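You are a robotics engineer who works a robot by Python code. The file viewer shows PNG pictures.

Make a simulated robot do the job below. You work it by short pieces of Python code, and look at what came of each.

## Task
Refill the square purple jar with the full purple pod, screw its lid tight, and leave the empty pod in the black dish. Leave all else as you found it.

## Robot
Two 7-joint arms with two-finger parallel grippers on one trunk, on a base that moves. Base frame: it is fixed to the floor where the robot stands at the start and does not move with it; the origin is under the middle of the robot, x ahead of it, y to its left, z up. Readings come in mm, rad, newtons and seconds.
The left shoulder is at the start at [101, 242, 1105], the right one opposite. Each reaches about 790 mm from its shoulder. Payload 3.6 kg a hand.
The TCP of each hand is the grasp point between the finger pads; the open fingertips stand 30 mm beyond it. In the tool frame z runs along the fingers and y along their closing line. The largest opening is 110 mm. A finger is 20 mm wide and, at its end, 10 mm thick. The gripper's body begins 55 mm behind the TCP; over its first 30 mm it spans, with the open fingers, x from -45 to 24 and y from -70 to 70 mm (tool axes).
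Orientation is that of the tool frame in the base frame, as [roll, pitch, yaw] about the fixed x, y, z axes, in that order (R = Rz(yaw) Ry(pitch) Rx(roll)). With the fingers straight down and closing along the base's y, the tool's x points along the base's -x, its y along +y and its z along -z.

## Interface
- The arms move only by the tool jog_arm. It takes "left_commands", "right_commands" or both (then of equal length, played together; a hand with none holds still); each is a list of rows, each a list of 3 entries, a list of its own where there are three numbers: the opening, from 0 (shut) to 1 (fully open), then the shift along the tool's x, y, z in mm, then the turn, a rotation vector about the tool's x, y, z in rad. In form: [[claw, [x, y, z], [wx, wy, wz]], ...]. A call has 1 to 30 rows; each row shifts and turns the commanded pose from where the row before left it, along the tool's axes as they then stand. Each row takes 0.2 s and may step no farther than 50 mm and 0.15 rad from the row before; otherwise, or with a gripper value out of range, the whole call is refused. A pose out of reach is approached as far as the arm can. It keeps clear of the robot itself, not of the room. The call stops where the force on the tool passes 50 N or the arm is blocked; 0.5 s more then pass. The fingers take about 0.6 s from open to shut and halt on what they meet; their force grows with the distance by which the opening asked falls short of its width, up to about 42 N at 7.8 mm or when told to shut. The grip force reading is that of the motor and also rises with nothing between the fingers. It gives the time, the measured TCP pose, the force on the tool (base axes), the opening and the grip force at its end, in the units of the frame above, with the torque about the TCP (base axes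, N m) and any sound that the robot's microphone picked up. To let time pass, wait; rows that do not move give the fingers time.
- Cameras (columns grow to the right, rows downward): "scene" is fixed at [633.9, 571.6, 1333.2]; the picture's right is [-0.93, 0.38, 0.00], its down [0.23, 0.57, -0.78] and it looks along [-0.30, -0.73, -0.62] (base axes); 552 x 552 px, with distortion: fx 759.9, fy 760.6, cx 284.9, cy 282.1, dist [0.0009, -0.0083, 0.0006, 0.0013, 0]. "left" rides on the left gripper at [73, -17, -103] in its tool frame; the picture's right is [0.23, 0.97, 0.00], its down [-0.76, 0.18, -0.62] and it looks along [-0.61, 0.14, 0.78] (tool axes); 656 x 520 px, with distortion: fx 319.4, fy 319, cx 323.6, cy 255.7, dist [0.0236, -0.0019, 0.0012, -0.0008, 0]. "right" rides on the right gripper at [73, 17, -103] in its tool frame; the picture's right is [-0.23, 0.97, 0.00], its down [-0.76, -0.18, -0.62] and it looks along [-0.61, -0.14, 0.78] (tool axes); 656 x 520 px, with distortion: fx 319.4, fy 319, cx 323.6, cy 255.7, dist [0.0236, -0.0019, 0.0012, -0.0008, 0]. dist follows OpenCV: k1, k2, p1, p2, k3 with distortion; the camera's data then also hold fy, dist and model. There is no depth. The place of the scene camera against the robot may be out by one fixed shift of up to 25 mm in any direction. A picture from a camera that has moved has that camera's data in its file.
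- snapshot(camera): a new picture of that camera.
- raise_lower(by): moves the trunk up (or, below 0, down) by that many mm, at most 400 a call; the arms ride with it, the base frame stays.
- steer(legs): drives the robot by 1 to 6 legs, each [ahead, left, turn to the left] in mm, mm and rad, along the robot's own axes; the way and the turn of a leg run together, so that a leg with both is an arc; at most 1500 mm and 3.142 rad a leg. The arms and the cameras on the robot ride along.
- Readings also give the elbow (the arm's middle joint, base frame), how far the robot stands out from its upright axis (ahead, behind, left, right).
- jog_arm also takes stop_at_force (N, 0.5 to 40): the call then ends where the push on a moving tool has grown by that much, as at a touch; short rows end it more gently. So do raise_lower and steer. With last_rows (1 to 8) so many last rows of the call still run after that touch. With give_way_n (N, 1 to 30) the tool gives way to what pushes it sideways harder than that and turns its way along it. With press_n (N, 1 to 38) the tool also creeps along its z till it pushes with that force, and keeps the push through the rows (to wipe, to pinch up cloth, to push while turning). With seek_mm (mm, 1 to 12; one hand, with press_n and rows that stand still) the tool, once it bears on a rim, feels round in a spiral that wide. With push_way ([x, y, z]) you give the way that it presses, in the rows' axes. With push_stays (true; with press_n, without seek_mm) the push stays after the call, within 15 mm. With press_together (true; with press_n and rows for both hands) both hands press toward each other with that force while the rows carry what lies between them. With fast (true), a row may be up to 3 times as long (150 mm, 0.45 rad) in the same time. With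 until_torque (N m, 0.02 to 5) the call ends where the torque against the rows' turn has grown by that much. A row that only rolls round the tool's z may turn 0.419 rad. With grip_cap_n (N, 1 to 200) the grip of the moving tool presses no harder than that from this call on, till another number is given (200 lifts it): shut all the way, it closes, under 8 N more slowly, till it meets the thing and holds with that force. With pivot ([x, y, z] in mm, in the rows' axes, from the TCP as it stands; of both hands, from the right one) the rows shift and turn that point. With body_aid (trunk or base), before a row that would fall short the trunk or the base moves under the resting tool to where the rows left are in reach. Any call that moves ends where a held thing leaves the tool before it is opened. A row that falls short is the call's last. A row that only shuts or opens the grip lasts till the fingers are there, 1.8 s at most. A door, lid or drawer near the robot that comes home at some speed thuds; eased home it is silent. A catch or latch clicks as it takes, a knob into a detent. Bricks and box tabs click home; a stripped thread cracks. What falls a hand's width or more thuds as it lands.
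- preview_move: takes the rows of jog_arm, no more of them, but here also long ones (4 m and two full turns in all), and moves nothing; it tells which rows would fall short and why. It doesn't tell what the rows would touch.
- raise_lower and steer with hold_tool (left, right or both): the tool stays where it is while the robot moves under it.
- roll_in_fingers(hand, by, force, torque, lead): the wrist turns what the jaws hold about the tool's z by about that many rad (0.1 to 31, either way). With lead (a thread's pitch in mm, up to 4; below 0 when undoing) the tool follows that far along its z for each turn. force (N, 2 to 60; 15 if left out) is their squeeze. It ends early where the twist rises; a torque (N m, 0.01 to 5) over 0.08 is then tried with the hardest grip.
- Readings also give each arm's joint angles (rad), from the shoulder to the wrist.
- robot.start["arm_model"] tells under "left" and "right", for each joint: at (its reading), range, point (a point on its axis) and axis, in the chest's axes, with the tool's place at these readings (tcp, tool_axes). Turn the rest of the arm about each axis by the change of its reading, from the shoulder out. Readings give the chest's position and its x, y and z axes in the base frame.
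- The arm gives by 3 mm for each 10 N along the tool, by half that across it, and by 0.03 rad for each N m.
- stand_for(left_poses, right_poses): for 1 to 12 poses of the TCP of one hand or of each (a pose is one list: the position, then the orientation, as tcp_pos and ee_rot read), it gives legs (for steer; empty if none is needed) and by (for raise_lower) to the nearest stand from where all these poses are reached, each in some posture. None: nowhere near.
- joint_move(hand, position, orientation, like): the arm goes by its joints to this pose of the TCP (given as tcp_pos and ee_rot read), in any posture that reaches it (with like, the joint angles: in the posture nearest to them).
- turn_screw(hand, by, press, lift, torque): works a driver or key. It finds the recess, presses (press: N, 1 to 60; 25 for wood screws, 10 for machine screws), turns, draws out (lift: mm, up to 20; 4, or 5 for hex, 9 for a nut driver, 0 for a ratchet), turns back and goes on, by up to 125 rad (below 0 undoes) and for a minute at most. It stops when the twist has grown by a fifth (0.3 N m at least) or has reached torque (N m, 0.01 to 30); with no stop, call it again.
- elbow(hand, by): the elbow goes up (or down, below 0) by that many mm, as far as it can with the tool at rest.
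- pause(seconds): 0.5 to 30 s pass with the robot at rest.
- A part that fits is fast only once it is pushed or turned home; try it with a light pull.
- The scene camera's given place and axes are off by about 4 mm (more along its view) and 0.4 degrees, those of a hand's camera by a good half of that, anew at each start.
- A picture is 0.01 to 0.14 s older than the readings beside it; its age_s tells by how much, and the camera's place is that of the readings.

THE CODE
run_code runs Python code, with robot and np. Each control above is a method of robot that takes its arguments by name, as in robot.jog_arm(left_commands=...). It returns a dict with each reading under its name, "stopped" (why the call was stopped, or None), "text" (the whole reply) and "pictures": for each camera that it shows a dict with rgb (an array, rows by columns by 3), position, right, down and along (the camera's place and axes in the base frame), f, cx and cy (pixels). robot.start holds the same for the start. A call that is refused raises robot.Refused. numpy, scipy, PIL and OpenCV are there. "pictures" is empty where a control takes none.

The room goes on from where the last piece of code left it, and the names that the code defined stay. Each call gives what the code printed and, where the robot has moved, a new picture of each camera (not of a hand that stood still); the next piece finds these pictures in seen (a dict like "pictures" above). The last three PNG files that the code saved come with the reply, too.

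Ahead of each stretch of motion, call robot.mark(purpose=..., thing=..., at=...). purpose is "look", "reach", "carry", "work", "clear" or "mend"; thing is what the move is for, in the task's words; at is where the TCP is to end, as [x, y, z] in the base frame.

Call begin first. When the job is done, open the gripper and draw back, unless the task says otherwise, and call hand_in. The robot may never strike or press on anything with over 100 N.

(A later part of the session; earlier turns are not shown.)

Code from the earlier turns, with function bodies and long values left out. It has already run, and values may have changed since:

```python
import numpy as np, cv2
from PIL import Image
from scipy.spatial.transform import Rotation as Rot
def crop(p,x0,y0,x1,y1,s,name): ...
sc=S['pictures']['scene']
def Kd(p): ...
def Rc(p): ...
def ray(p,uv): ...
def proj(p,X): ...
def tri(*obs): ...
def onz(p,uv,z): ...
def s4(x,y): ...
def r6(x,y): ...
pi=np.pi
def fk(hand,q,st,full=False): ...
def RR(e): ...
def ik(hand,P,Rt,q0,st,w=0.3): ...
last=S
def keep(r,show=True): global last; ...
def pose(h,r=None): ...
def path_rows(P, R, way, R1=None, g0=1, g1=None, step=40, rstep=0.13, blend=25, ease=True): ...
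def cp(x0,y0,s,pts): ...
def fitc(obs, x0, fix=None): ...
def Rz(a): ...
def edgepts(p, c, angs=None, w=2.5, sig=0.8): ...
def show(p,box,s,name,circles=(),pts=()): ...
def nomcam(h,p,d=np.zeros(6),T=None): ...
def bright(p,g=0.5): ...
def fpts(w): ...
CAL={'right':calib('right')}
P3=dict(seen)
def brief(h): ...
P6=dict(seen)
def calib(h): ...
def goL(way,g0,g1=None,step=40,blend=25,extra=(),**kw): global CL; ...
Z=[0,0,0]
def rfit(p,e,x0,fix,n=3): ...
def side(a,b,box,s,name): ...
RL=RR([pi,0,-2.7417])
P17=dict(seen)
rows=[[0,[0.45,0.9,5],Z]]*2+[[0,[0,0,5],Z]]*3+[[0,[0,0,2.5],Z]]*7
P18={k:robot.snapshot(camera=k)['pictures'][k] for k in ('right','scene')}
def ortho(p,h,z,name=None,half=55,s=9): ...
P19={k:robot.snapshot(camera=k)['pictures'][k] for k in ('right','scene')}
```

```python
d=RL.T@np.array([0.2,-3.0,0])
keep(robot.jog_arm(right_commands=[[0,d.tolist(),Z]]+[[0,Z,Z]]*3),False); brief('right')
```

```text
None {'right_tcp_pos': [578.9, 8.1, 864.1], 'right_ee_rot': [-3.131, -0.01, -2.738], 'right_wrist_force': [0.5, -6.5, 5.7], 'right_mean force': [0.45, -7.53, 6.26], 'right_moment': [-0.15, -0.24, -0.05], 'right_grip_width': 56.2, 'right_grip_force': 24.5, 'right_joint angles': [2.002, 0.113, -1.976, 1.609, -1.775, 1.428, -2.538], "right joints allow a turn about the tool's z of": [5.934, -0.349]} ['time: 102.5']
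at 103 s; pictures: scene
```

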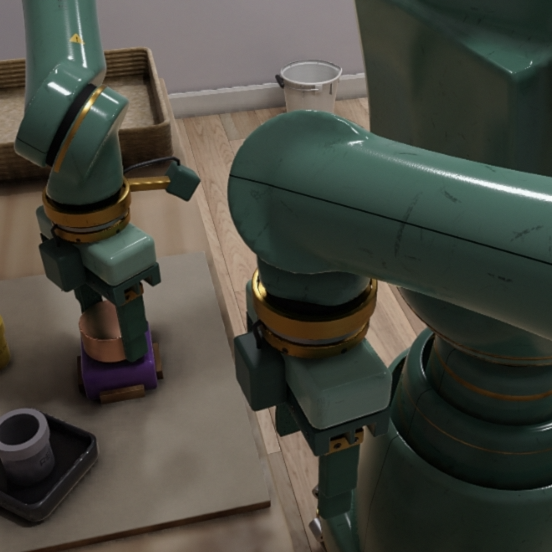

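```python
d=RL.T@np.array([0.0,-4.2,0])
keep(robot.jog_arm(right_commands=[[0,d.tolist(),Z]]+[[0,Z,Z]]*3),False); brief('right')
P20={k:robot.snapshot(camera=k)['pictures'][k] for k in ('right','scene')}
def lidtop(p,z=9):
    cT=nomcam('right',p,CAL['right'])
    e=edgepts(cT,[-2,0,z,29],w=2.2); return rfit(cT,e,[0,0,10,29],{3:29}),rfit(cT,edgepts(cT,[-2,0,z,29],angs=np.linspace(2.2,4.6,30),w=2.5),[0,0,z,29],{2:z,3:29})
print(lidtop(P20['right']),lidtop(P17['right']),lidtop(P3['right']),sep='\n')
show(P20['scene'],(50,280,180,410),8,'a.png',[[582.1,3.4,857.5,29.3],[582.1,3.4,830.5,29.3]])
```

```text
None {'right_tcp_pos': [579.0, 8.4, 863.5], 'right_ee_rot': [-3.134, -0.006, -2.734], 'right_wrist_force': [1.8, 3.9, 5.2], 'right_mean force': [1.72, 2.21, 5.16], 'right_moment': [-0.15, -0.2, 0.03], 'right_grip_width': 56.2, 'right_grip_force': 24.9, 'right_joint angles': [2.002, 0.122, -1.976, 1.618, -1.777, 1.421, -2.536], "right joints allow a turn about the tool's z of": [5.934, -0.349]} ['time: 103.4']
((array([-4.334, -0.807, 10.531, 29.   ]), 0.42, 36), (array([-2.687, -0.873,  9.   , 29.   ]), 0.11, 17))
((array([-4.046, -0.13 ,  9.821, 29.   ]), 0.32, 31), (array([-3.159, -0.066,  9.   , 29.   ]), 0.12, 18))
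((array([-4.057, -1.01 , 12.858, 29.   ]), 0.09, 27), (array([-0.337,  0.13 ,  9.   , 29.   ]), 0.15, 22))
at 103 s; pictures: scene, a.png
```

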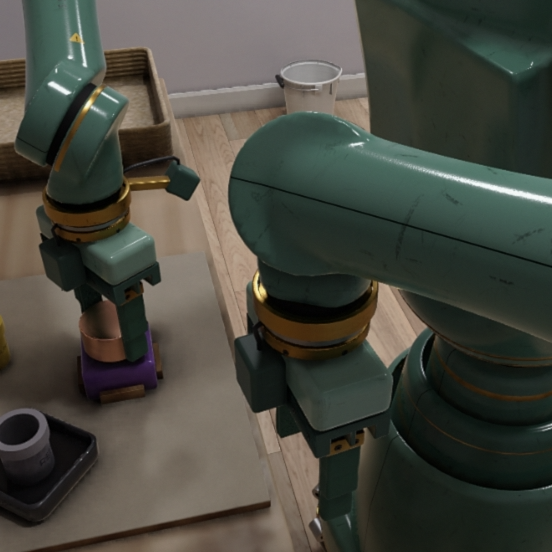

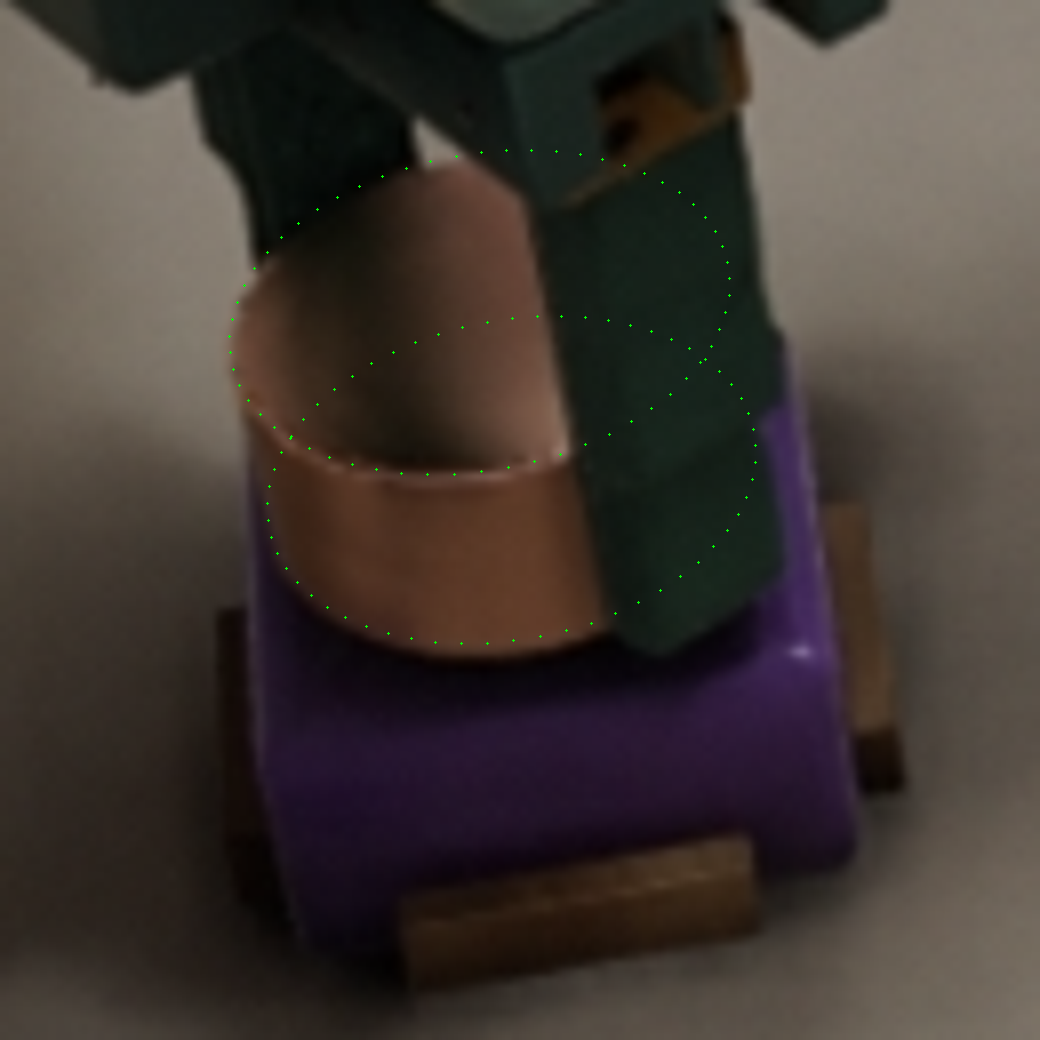

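```python
robot.mark(purpose='work',thing='lid of the square purple jar',at=[579,9,861])
d=RL.T@np.array([0.7,0.7,0])
rows=[[0,[float(d[0]),float(d[1]),0.07],[0,0,0.14]]]+[[0,[0,0,0.15],[0,0,0.3]]]*18
try:
    keep(robot.jog_arm(right_commands=rows,pivot=[-2.7,-0.3,0],press_n=6,until_torque=0.5),False)
except robot.Refused as e:
    print('refused',e)
brief('right')
P21={k:robot.snapshot(camera=k)['pictures'][k] for k in ('right','scene')}
show(P21['scene'],(50,280,180,410),8,'a.png',[[582.1,3.4,851,29.3],[582.1,3.4,824,29.3]])
print(lidtop(P21['right']))
```

```text
None {'right_tcp_pos': [580.0, 8.0, 861.1], 'right_ee_rot': [-3.136, -0.004, -1.993], 'right_wrist_force': [0.6, 2.9, 5.2], 'right_moment': [0.07, -0.36, 0.06], 'right_grip_width': 56.2, 'right_grip_force': 25.0, 'right_joint angles': [1.621, 0.194, -1.524, 1.618, -2.382, 1.951, 2.775], "right joints allow a turn about the tool's z of": [0.524, -5.934]} ['time: 107.7']
((array([-3.897, -0.957,  9.908, 29.   ]), 0.27, 31), (array([-2.814, -0.227,  9.   , 29.   ]), 0.11, 17))
at 108 s; pictures: scene, right, a.png
```

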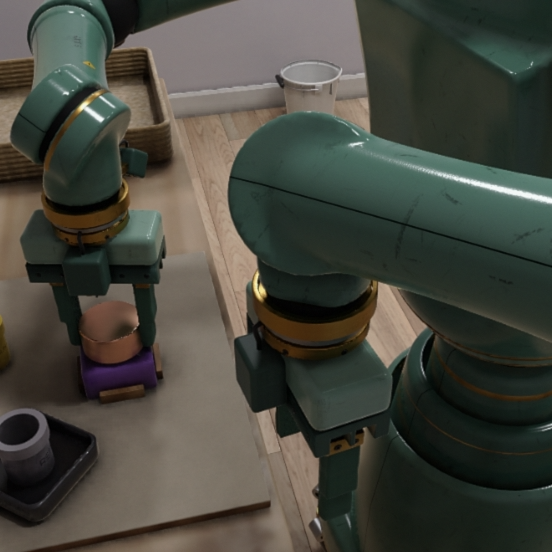

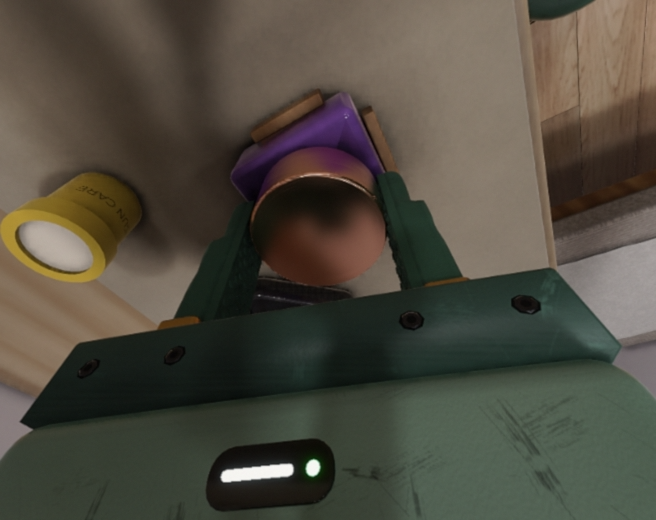

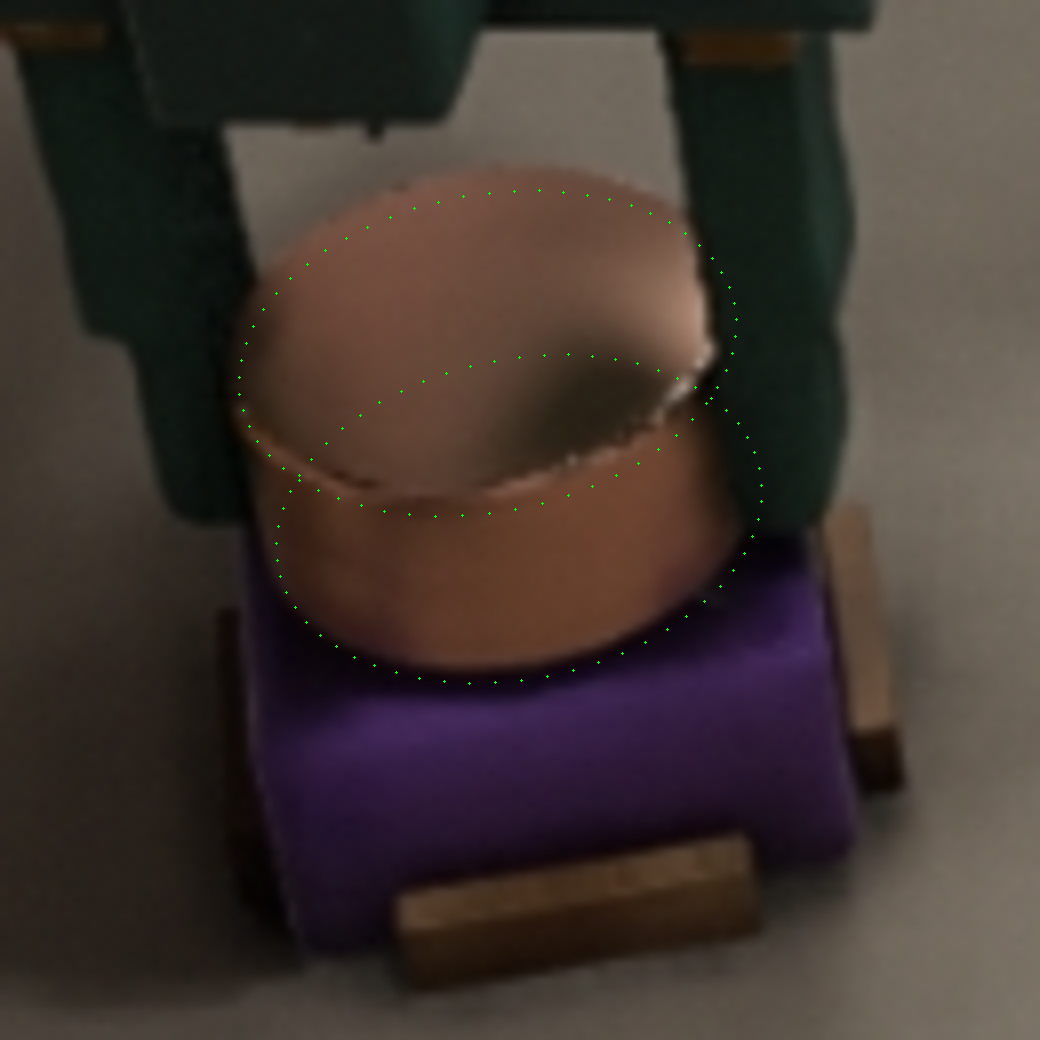

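```python
p,R=pose('right'); d=R.T@np.array([0.3,1.0,0])+[-2.7,-0.3,-2.5]
rows=[[0.65,Z,Z],[0.65,d.tolist(),[0,0,-0.14]]]+[[0.65,Z,[0,0,-0.39]]]*13
keep(robot.jog_arm(right_commands=rows),False); brief('right')
P22={k:robot.snapshot(camera=k)['pictures'][k] for k in ('right','scene')}
print(lidtop(P22['right']))
cT=nomcam('right',P22['right'],CAL['right']); show(bright(cT,0.7),(200,70,440,300),5,'a.png',[[0,0,9,29],[0,0,35,29]])
```

```text
None {'right_tcp_pos': [583.3, 10.5, 861.6], 'right_ee_rot': [-3.131, -0.009, -3.06], 'right_wrist_force': [0.5, 0.1, 0.4], 'right_moment': [0.01, -0.01, -0.01], 'right_grip_width': 71.1, 'right_grip_force': 0.0, 'right_joint angles': [2.0, 0.108, -1.988, 1.593, -1.758, 1.41, -2.225], "right joints allow a turn about the tool's z of": [5.76, -0.698]} ['time: 112.1']
((array([-2.163, -2.096,  9.48 , 29.   ]), 0.12, 28), (array([-1.66 , -2.059,  9.   , 29.   ]), 0.11, 23))
at 112 s; pictures: scene, right, a.png
```

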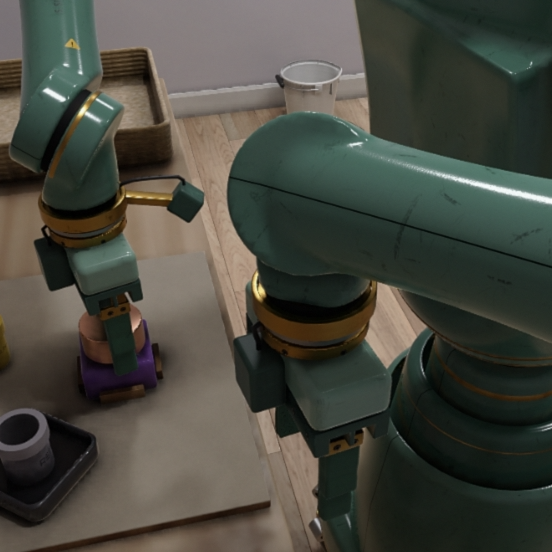

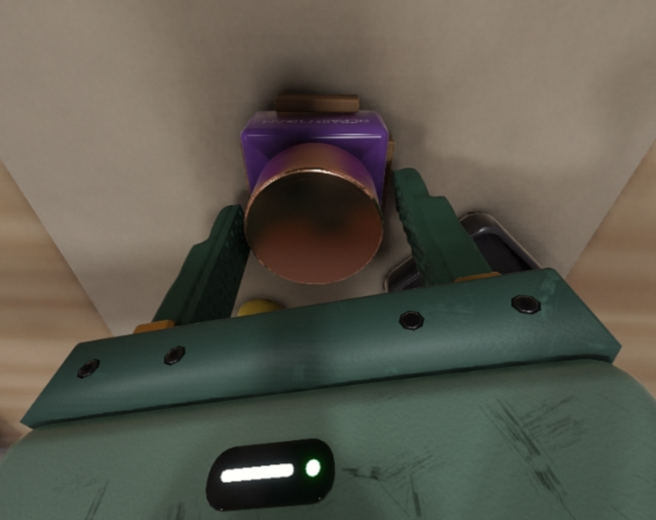

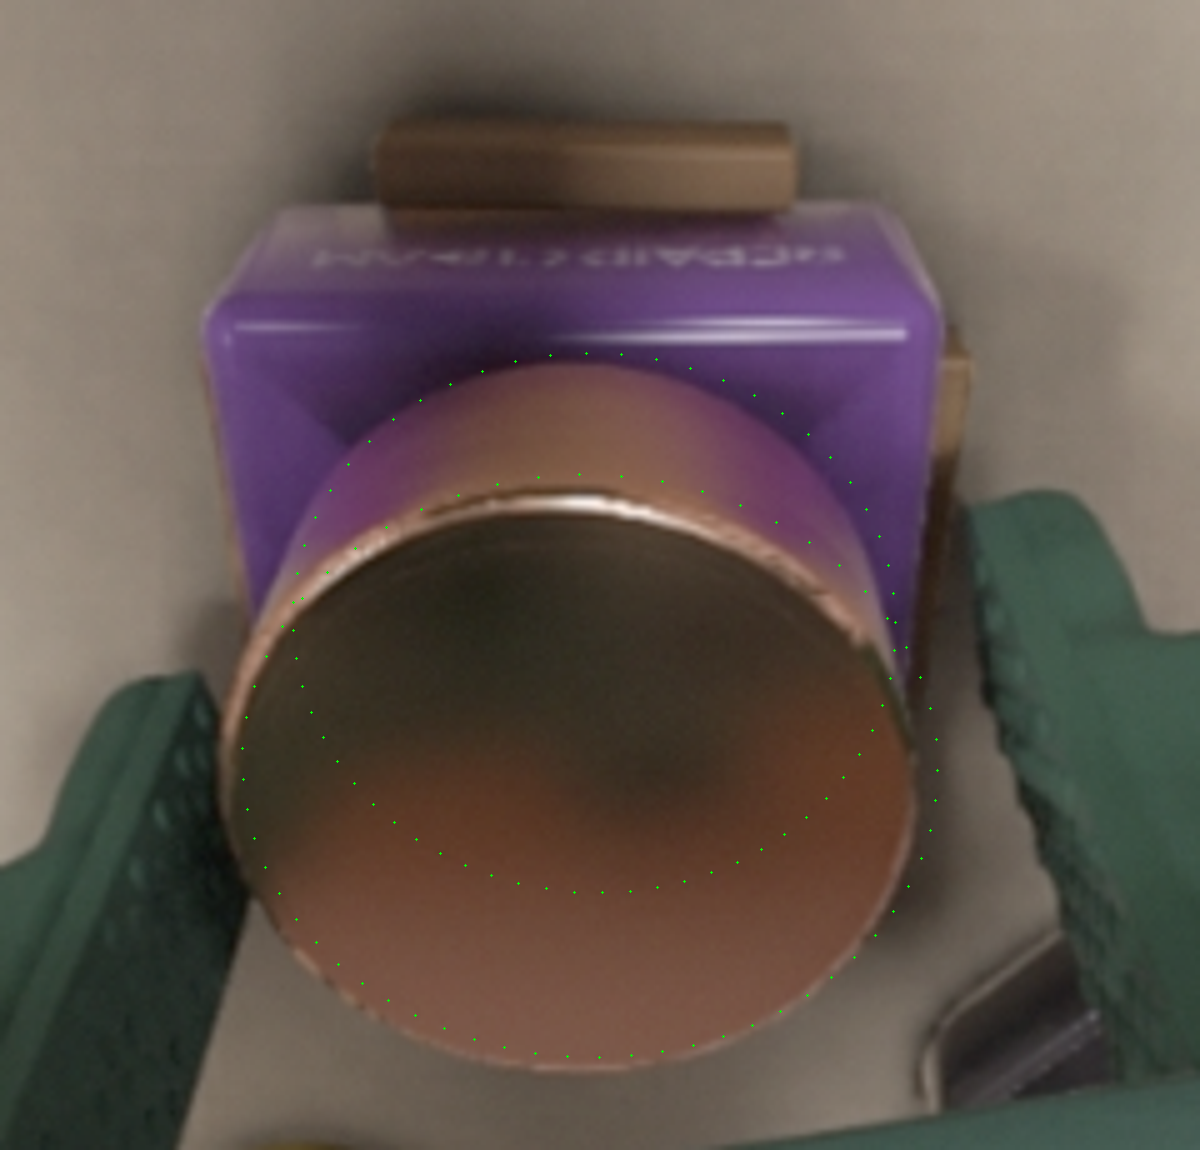

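```python
p,R=pose('right'); rv=Rot.from_matrix(R.T@RR([pi,0,last['right_ee_rot'][2]])).as_rotvec()*0.8
keep(robot.jog_arm(right_commands=[[0.58,[-0.3,-2.1,0],rv.tolist()],[0,Z,Z]],grip_cap_n=200),False); brief('right')
robot.mark(purpose='work',thing='lid of the square purple jar',at=[582,8.5,859])
keep(robot.jog_arm(right_commands=[[0,[0,0,0.145],[0,0,0.3]]]*18,until_torque=0.4),False); brief('right')
P23={k:robot.snapshot(camera=k)['pictures'][k] for k in ('right','scene')}
show(P23['scene'],(50,280,180,410),8,'a.png',[[582.1,3.4,851,29.3],[582.1,3.4,824,29.3]])
print(lidtop(P23['right']))
```

```text
None {'right_tcp_pos': [582.7, 7.7, 861.4], 'right_ee_rot': [3.138, -0.003, -3.065], 'right_wrist_force': [-0.7, 2.9, 0.7], 'right_moment': [0.03, 0.0, -0.01], 'right_grip_width': 56.2, 'right_grip_force': 42.0, 'right_joint angles': [2.0, 0.124, -1.984, 1.607, -1.761, 1.398, -2.215], "right joints allow a turn about the tool's z of": [5.76, -0.698]} ['time: 113.2']
None {'right_tcp_pos': [581.0, 8.2, 858.8], 'right_ee_rot': [3.139, 0.002, -2.181], 'right_wrist_force': [-0.9, 2.6, 0.1], 'right_moment': [0.07, 0.01, 0.03], 'right_grip_width': 56.2, 'right_grip_force': 41.7, 'right_joint angles': [1.597, 0.194, -1.499, 1.609, -2.409, 1.963, 2.948], "right joints allow a turn about the tool's z of": [0.349, -6.109]} ['time: 117.3']
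((array([-2.664, -1.163, 11.436, 29.   ]), 0.11, 24), (array([-0.313, -0.454,  9.   , 29.   ]), 0.16, 19))
at 117 s; pictures: scene, right, a.png
```

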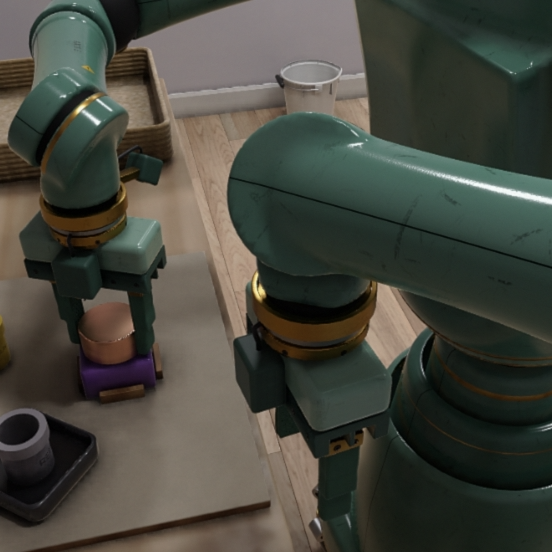

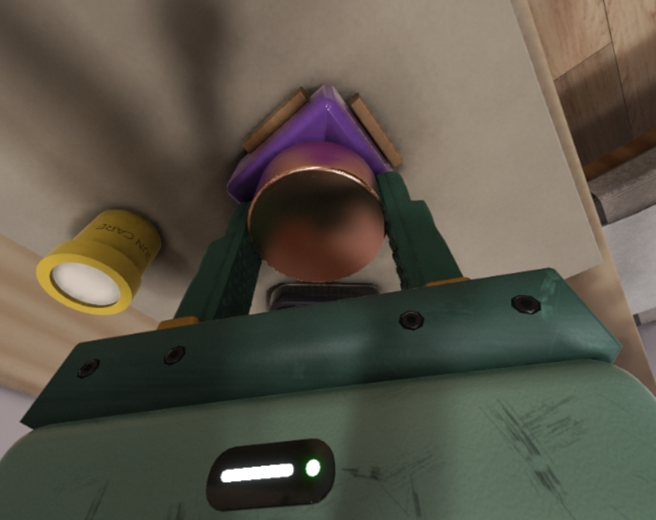

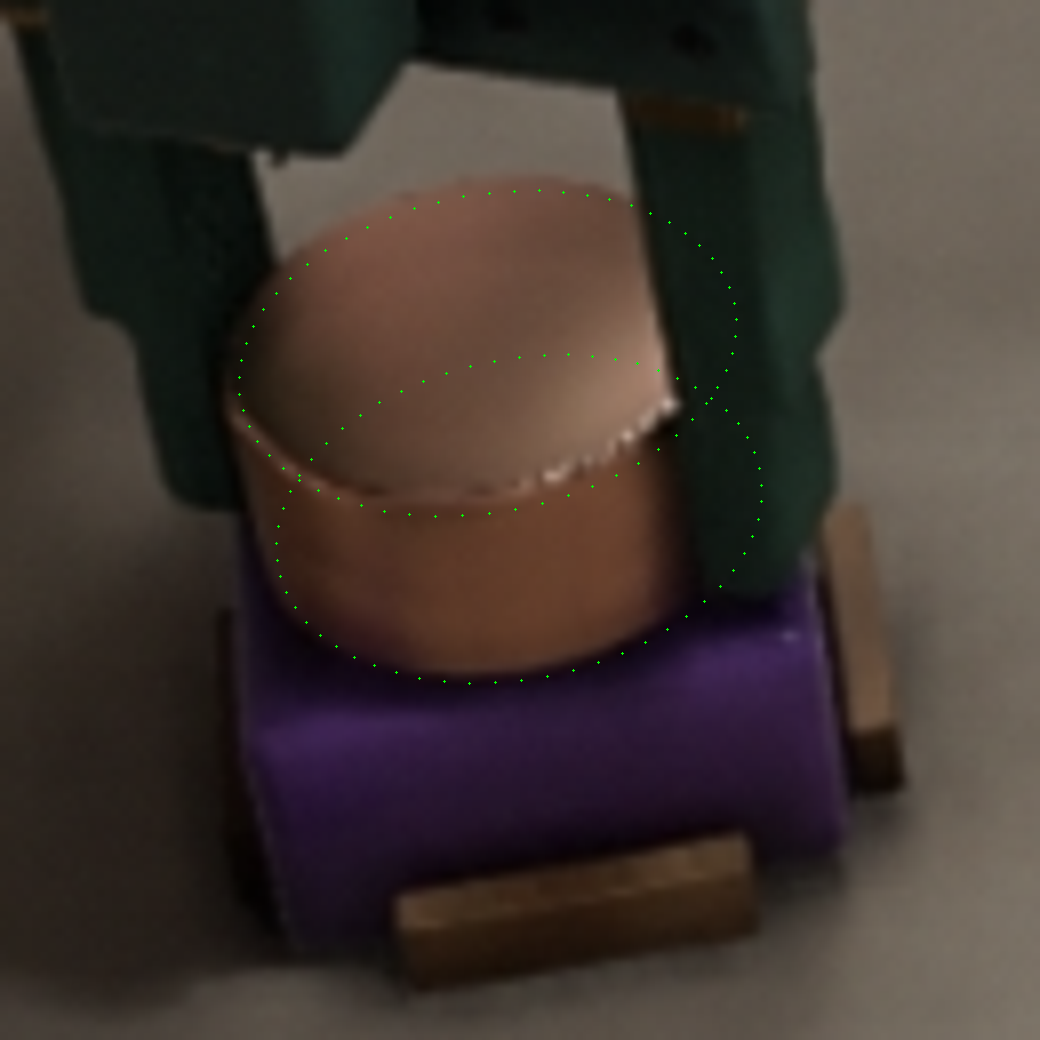

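```python
p,R=pose('right'); d=R.T@np.array([-0.6,0.9,0])
rows=[[0.65,Z,Z],[0.65,d.tolist(),[0,0,-0.14]]]+[[0.65,Z,[0,0,-0.39]]]*11+[[0,Z,Z]]
keep(robot.jog_arm(right_commands=rows,grip_cap_n=32),False); brief('right'); yaw0=last['right_ee_rot'][2]
robot.mark(purpose='work',thing='lid of the square purple jar',at=[581.5,8.5,857.5])
k=0.48
keep(robot.jog_arm(right_commands=[[0,[0,0,k*0.3],[0,0,0.3]]]*5+[[0,[0,0,k*0.11],[0,0,0.11]]]*25,until_torque=0.6),False); brief('right')
print('turned',(yaw0-last['right_ee_rot'][2])%(2*pi))
P24={k:robot.snapshot(camera=k)['pictures'][k] for k in ('right','scene')}
show(P24['scene'],(50,280,180,410),8,'a.png',[[582.1,3.4,851,29.3],[582.1,3.4,824,29.3]])
```

```text
None {'right_tcp_pos': [582.1, 8.5, 860.5], 'right_ee_rot': [-3.137, -0.005, 2.25], 'right_wrist_force': [-2.0, -1.1, 0.5], 'right_moment': [0.07, 0.01, 0.0], 'right_grip_width': 56.9, 'right_grip_force': 28.9, 'right_joint angles': [1.96, 0.136, -1.943, 1.607, -1.822, 1.443, -1.251], "right joints allow a turn about the tool's z of": [4.712, -1.745]} ['time: 121.3']
stopped in row 9 (right hand): the torque grew by the amount asked; the commanded pose is now the measured one {'right_tcp_pos': [581.3, 9.1, 858.4], 'right_ee_rot': [-3.136, 0.002, 0.549], 'right_wrist_force': [-0.4, 1.3, 0.8], 'right_moment': [0.03, -0.06, -0.16], 'right_grip_width': 56.5, 'right_grip_force': 26.6, 'right_joint angles': [1.852, 0.171, -1.808, 1.609, -1.998, 1.595, 0.407], "right joints allow a turn about the tool's z of": [2.967, -3.491]} ['time: 123.4', 'stopped in row 9 (right hand): the torque grew by the amount asked; the commanded pose is now the measured one']
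turned 1.701
at 123 s; pictures: scene, right, a.png
```

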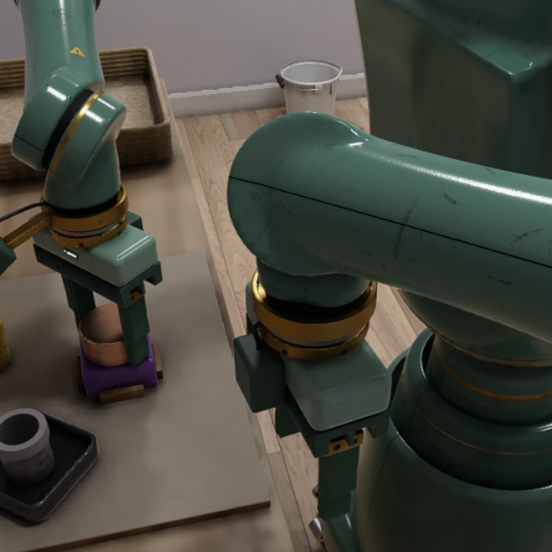

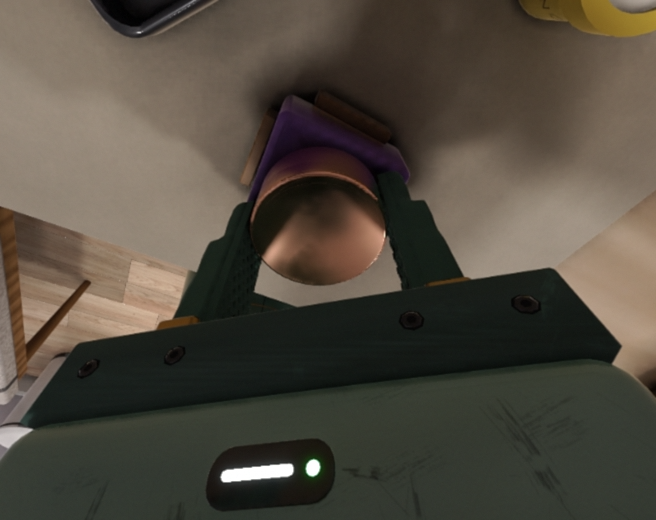

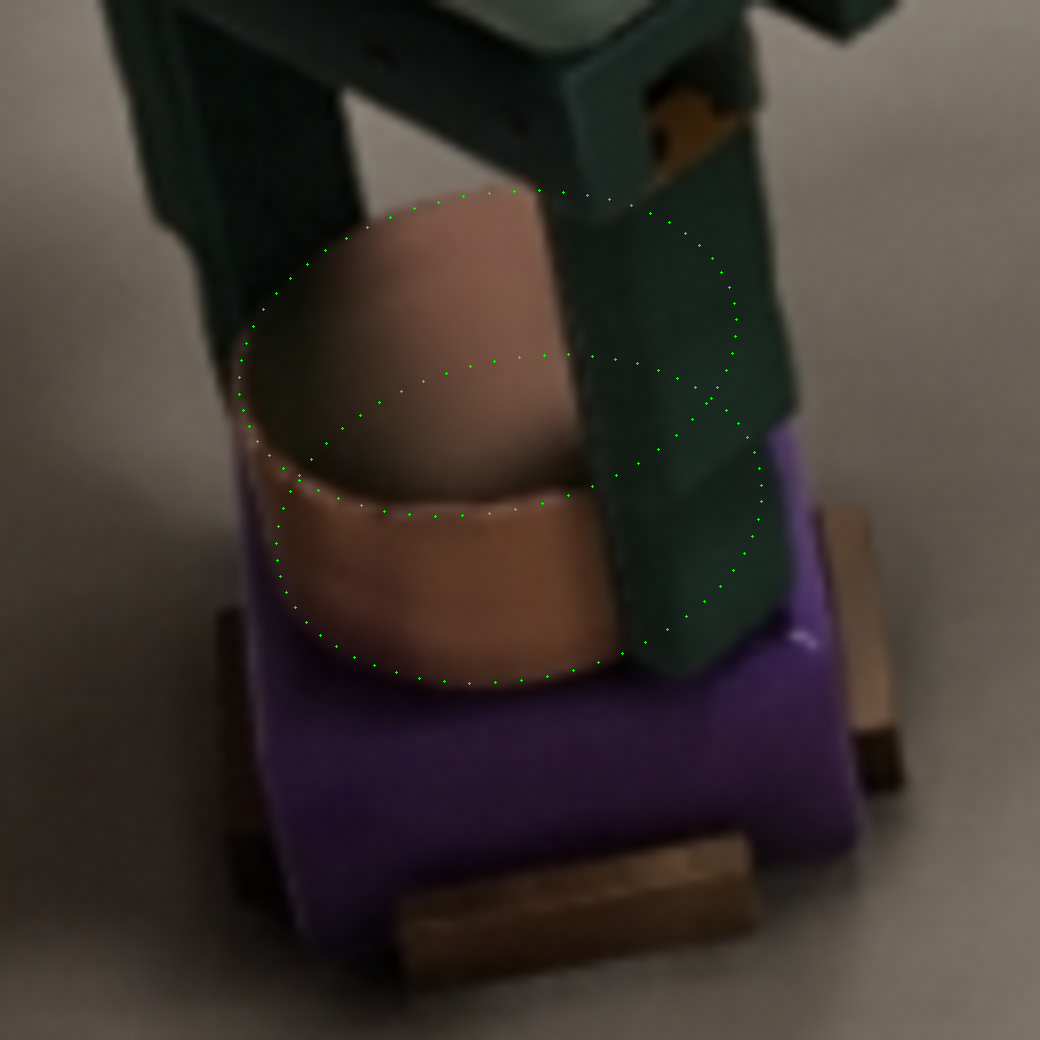

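```python
y1=last['right_ee_rot'][2]
for i in range(8):
    m=last['right_moment'][2]
    st_=0.05 if m<0.15 else min(0.04,max(0.012,(1.0-m)*0.045))
    keep(robot.jog_arm(right_commands=[[0,Z,[0,0,st_]]],grip_cap_n=200),False)
    print(round(st_,3),'turned',round(y1-last['right_ee_rot'][2],3),last['right_moment'],last['right_wrist_force'],last['right_grip_force'],last['stopped'],[l for l in last['text'].split('\n') if 'sound' in l or 'heard' in l])
    if last['right_moment'][2]>0.9 or last['stopped']: break
P25={k:robot.snapshot(camera=k)['pictures'][k] for k in ('right','scene')}
side(P24['scene'],P25['scene'],(0,240,290,552),3,'a.png')
```

```text
0.05 turned 0.04 [-0.05, -0.17, 0.14] [0.9, 1.3, 1.2] 41.2 None []
0.05 turned 0.078 [-0.04, -0.1, 0.55] [2.8, 0.4, 2.2] 41.4 None []
0.02 turned 0.083 [-0.06, -0.04, 1.02] [1.2, -2.0, 2.3] 41.2 None []
at 125 s; pictures: scene, right, a.png
```

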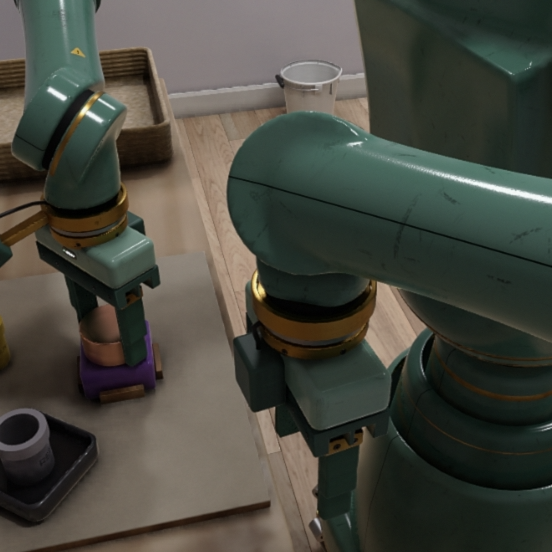

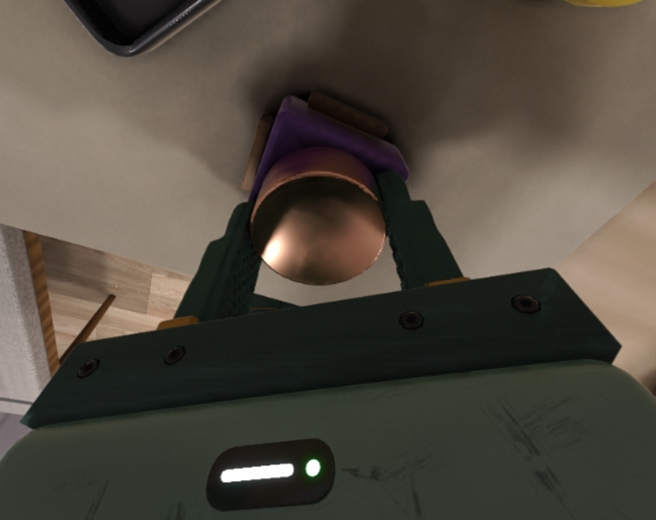

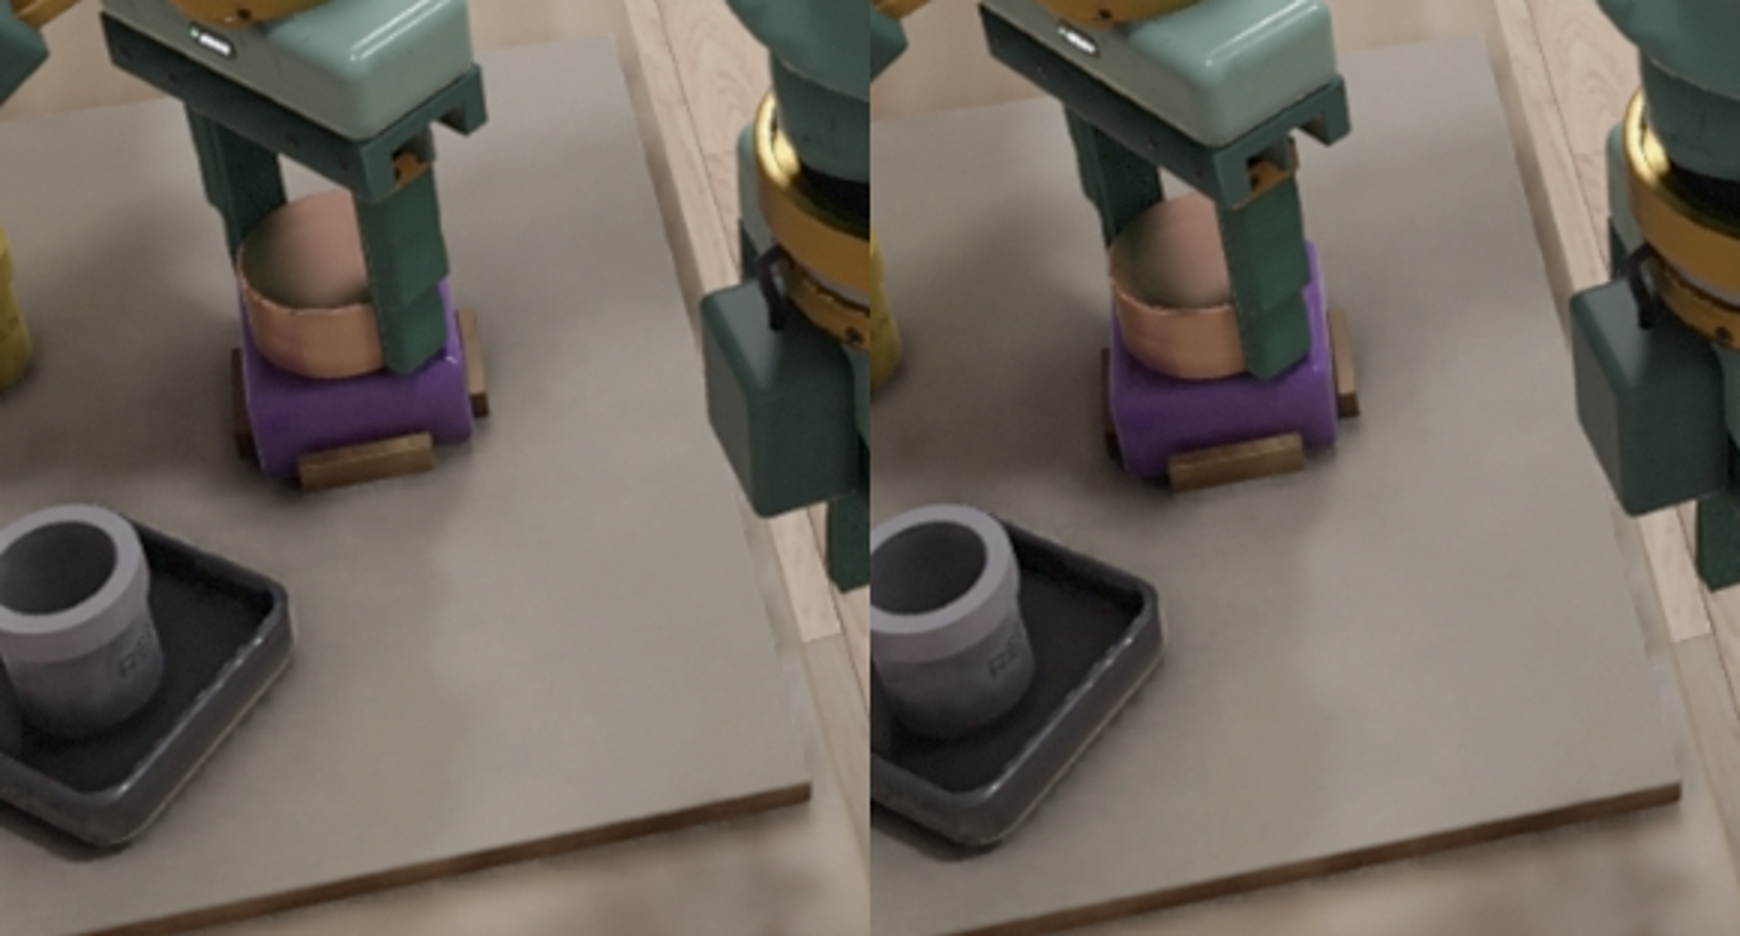

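```python
robot.mark(purpose='clear',thing='lid of the square purple jar',at=[535,-60,960])
keep(robot.jog_arm(right_commands=[[0.72,Z,Z]]),False); brief('right')
p,R=pose('right')
keep(robot.jog_arm(right_commands=path_rows(p,R,[[p[0],p[1],925],[535,-60,960]],None,0.72,0.9,step=28,blend=25)),False); brief('right')
PE={k:robot.snapshot(camera=k)['pictures'][k] for k in ('right','scene')}
side(sc,PE['scene'],(0,240,290,552),3,'a.png')
side(sc,PE['scene'],(65,290,175,410),8,'b.png')
```

```text
None {'right_tcp_pos': [582.0, 9.2, 857.7], 'right_ee_rot': [-3.138, 0.001, 0.437], 'right_wrist_force': [-0.1, 0.0, 0.6], 'right_mean force': [0.33, -0.44, 0.25], 'right_moment': [-0.02, 0.0, -0.01], 'right_grip_width': 79.4, 'right_grip_force': 0.1, 'right_joint angles': [1.843, 0.173, -1.799, 1.609, -2.011, 1.607, 0.515], "right joints allow a turn about the tool's z of": [2.967, -3.491]} ['time: 125.7']
None {'right_tcp_pos': [534.9, -61.6, 962.9], 'right_ee_rot': [-3.132, 0.002, 0.437], 'right_wrist_force': [0.2, 0.1, -0.1], 'right_moment': [0.0, 0.0, 0.02], 'right_grip_width': 99.4, 'right_grip_force': 0.0, 'right_joint angles': [2.056, 0.436, -1.698, 1.965, -1.901, 1.758, 0.529], "right joints allow a turn about the tool's z of": [2.967, -3.491]} ['time: 127.8']
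at 128 s; pictures: scene, right, a.png, b.png
```

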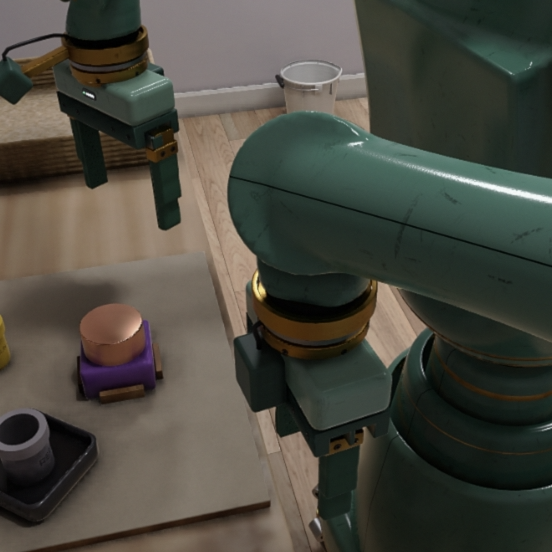

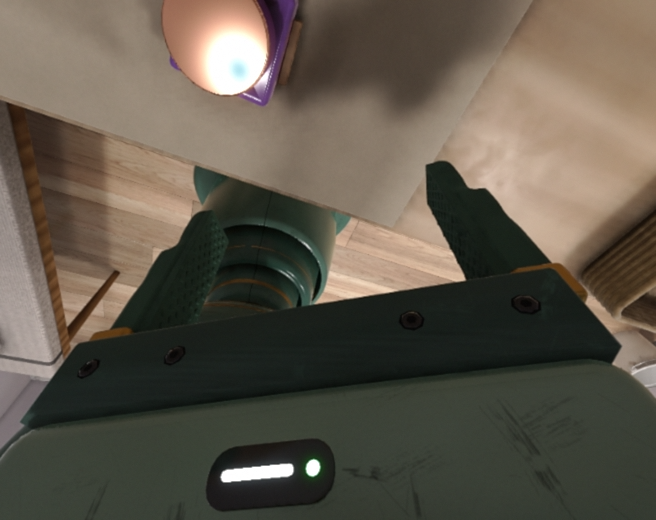

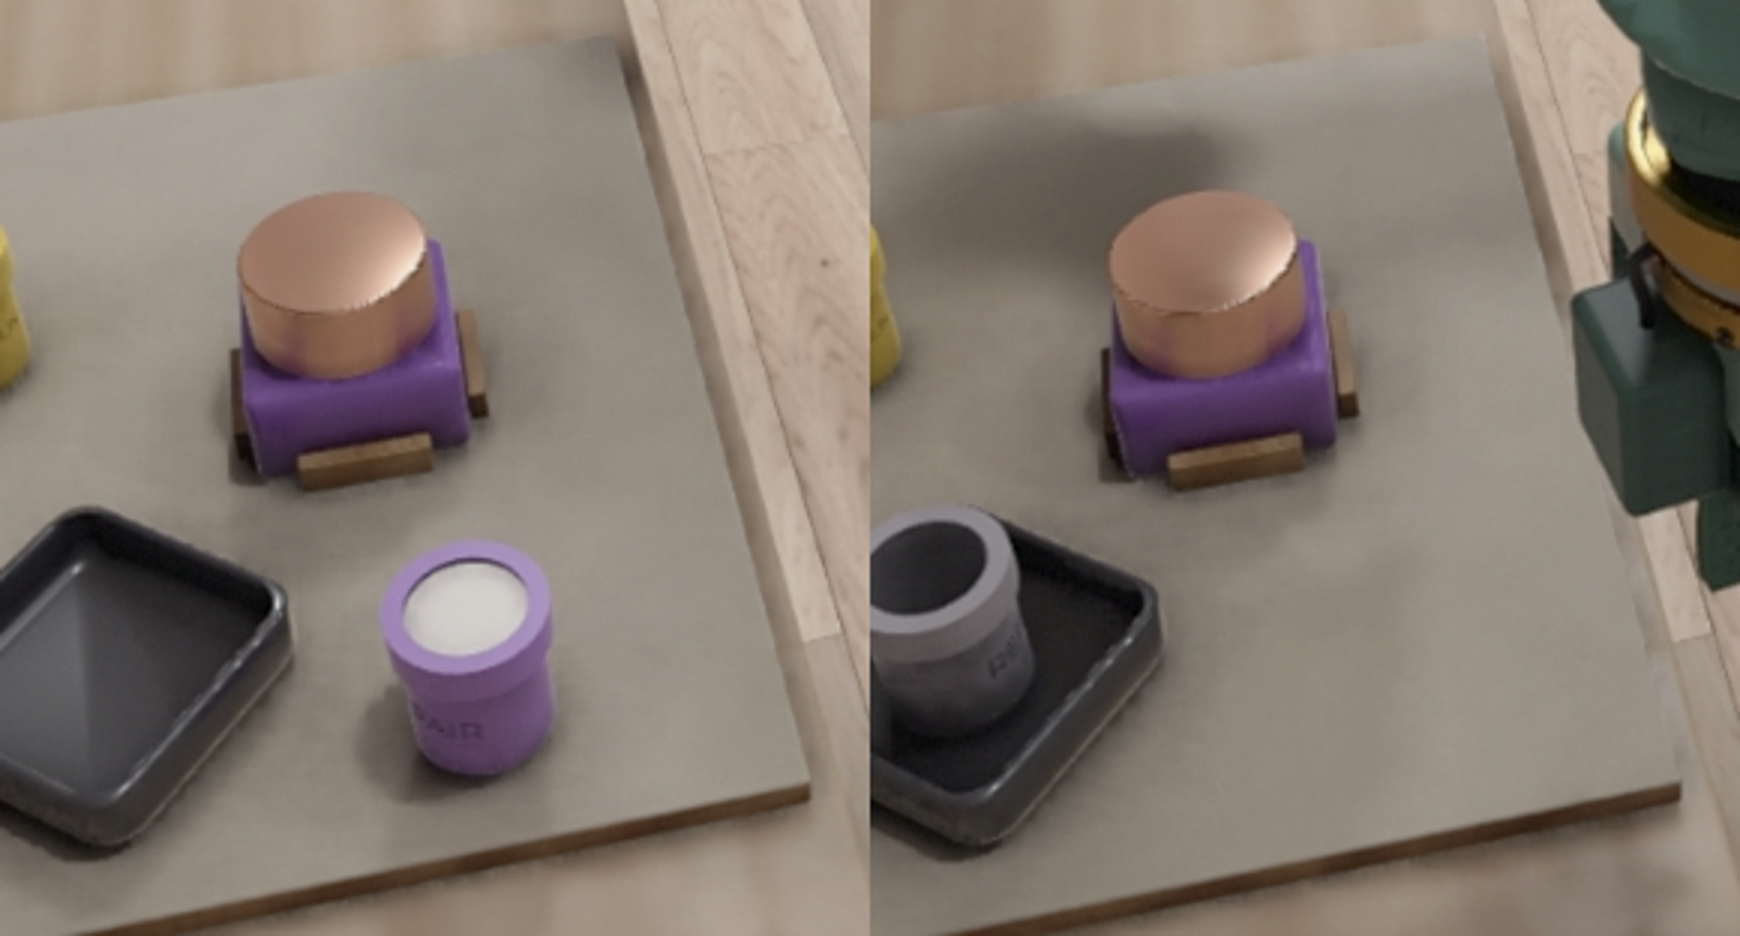

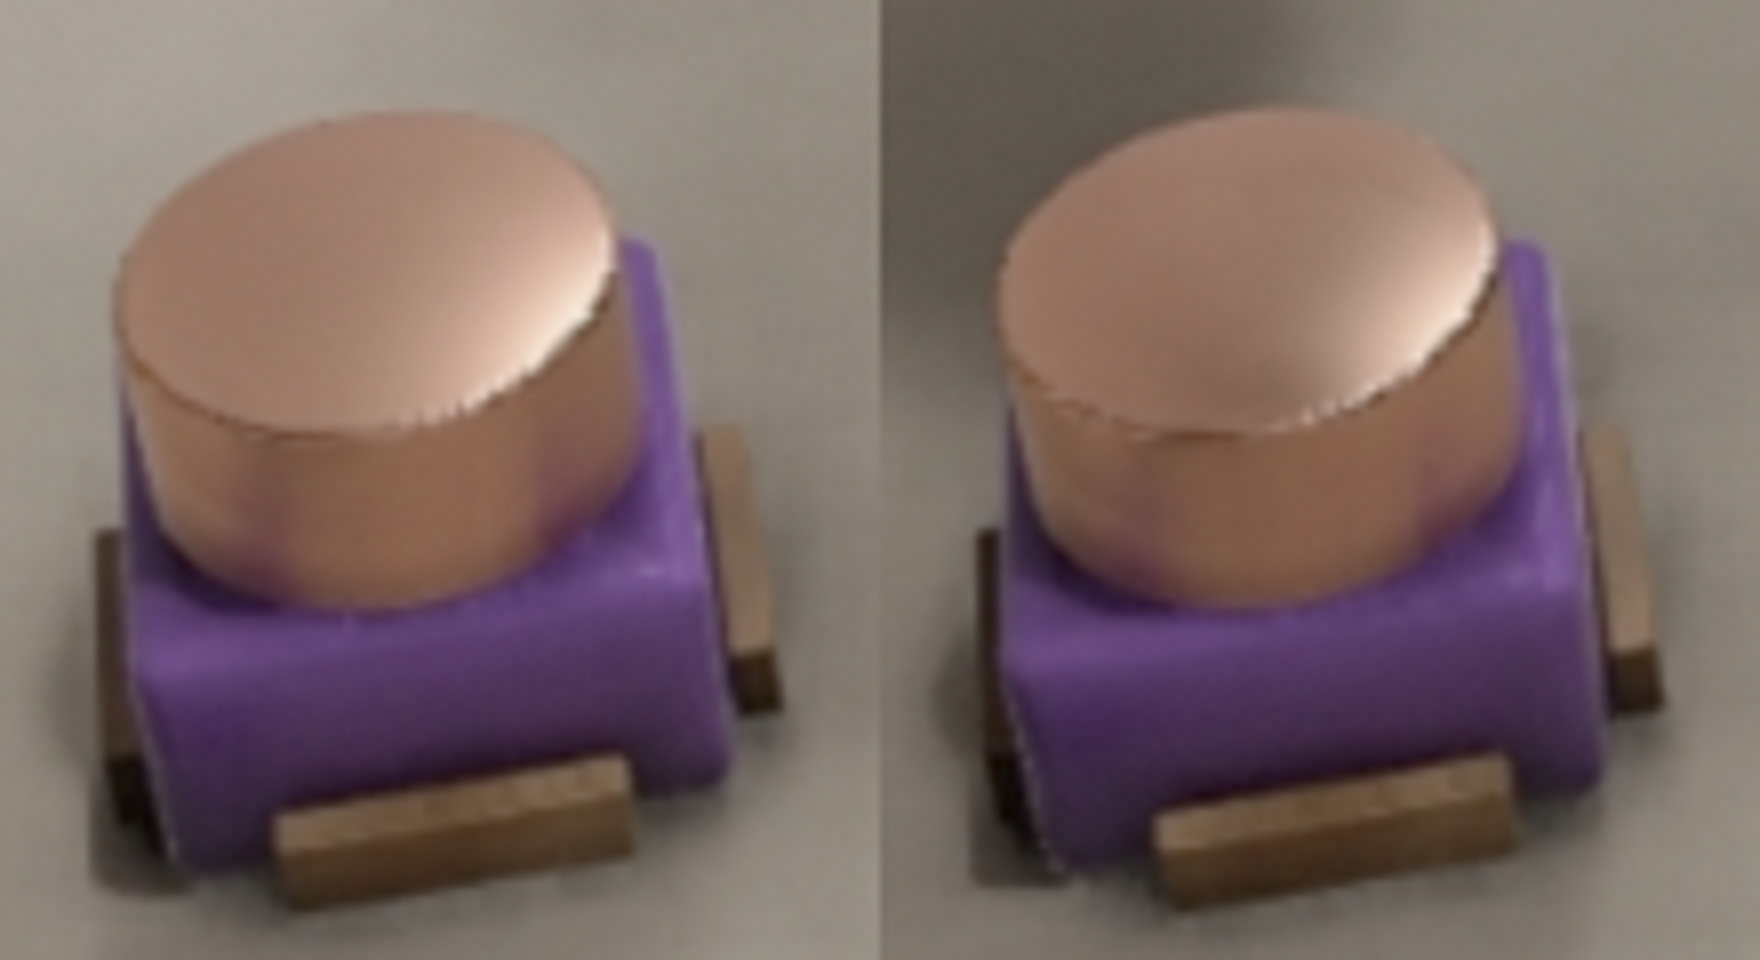

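Request:
hand_in()

```text
Handed in.
```

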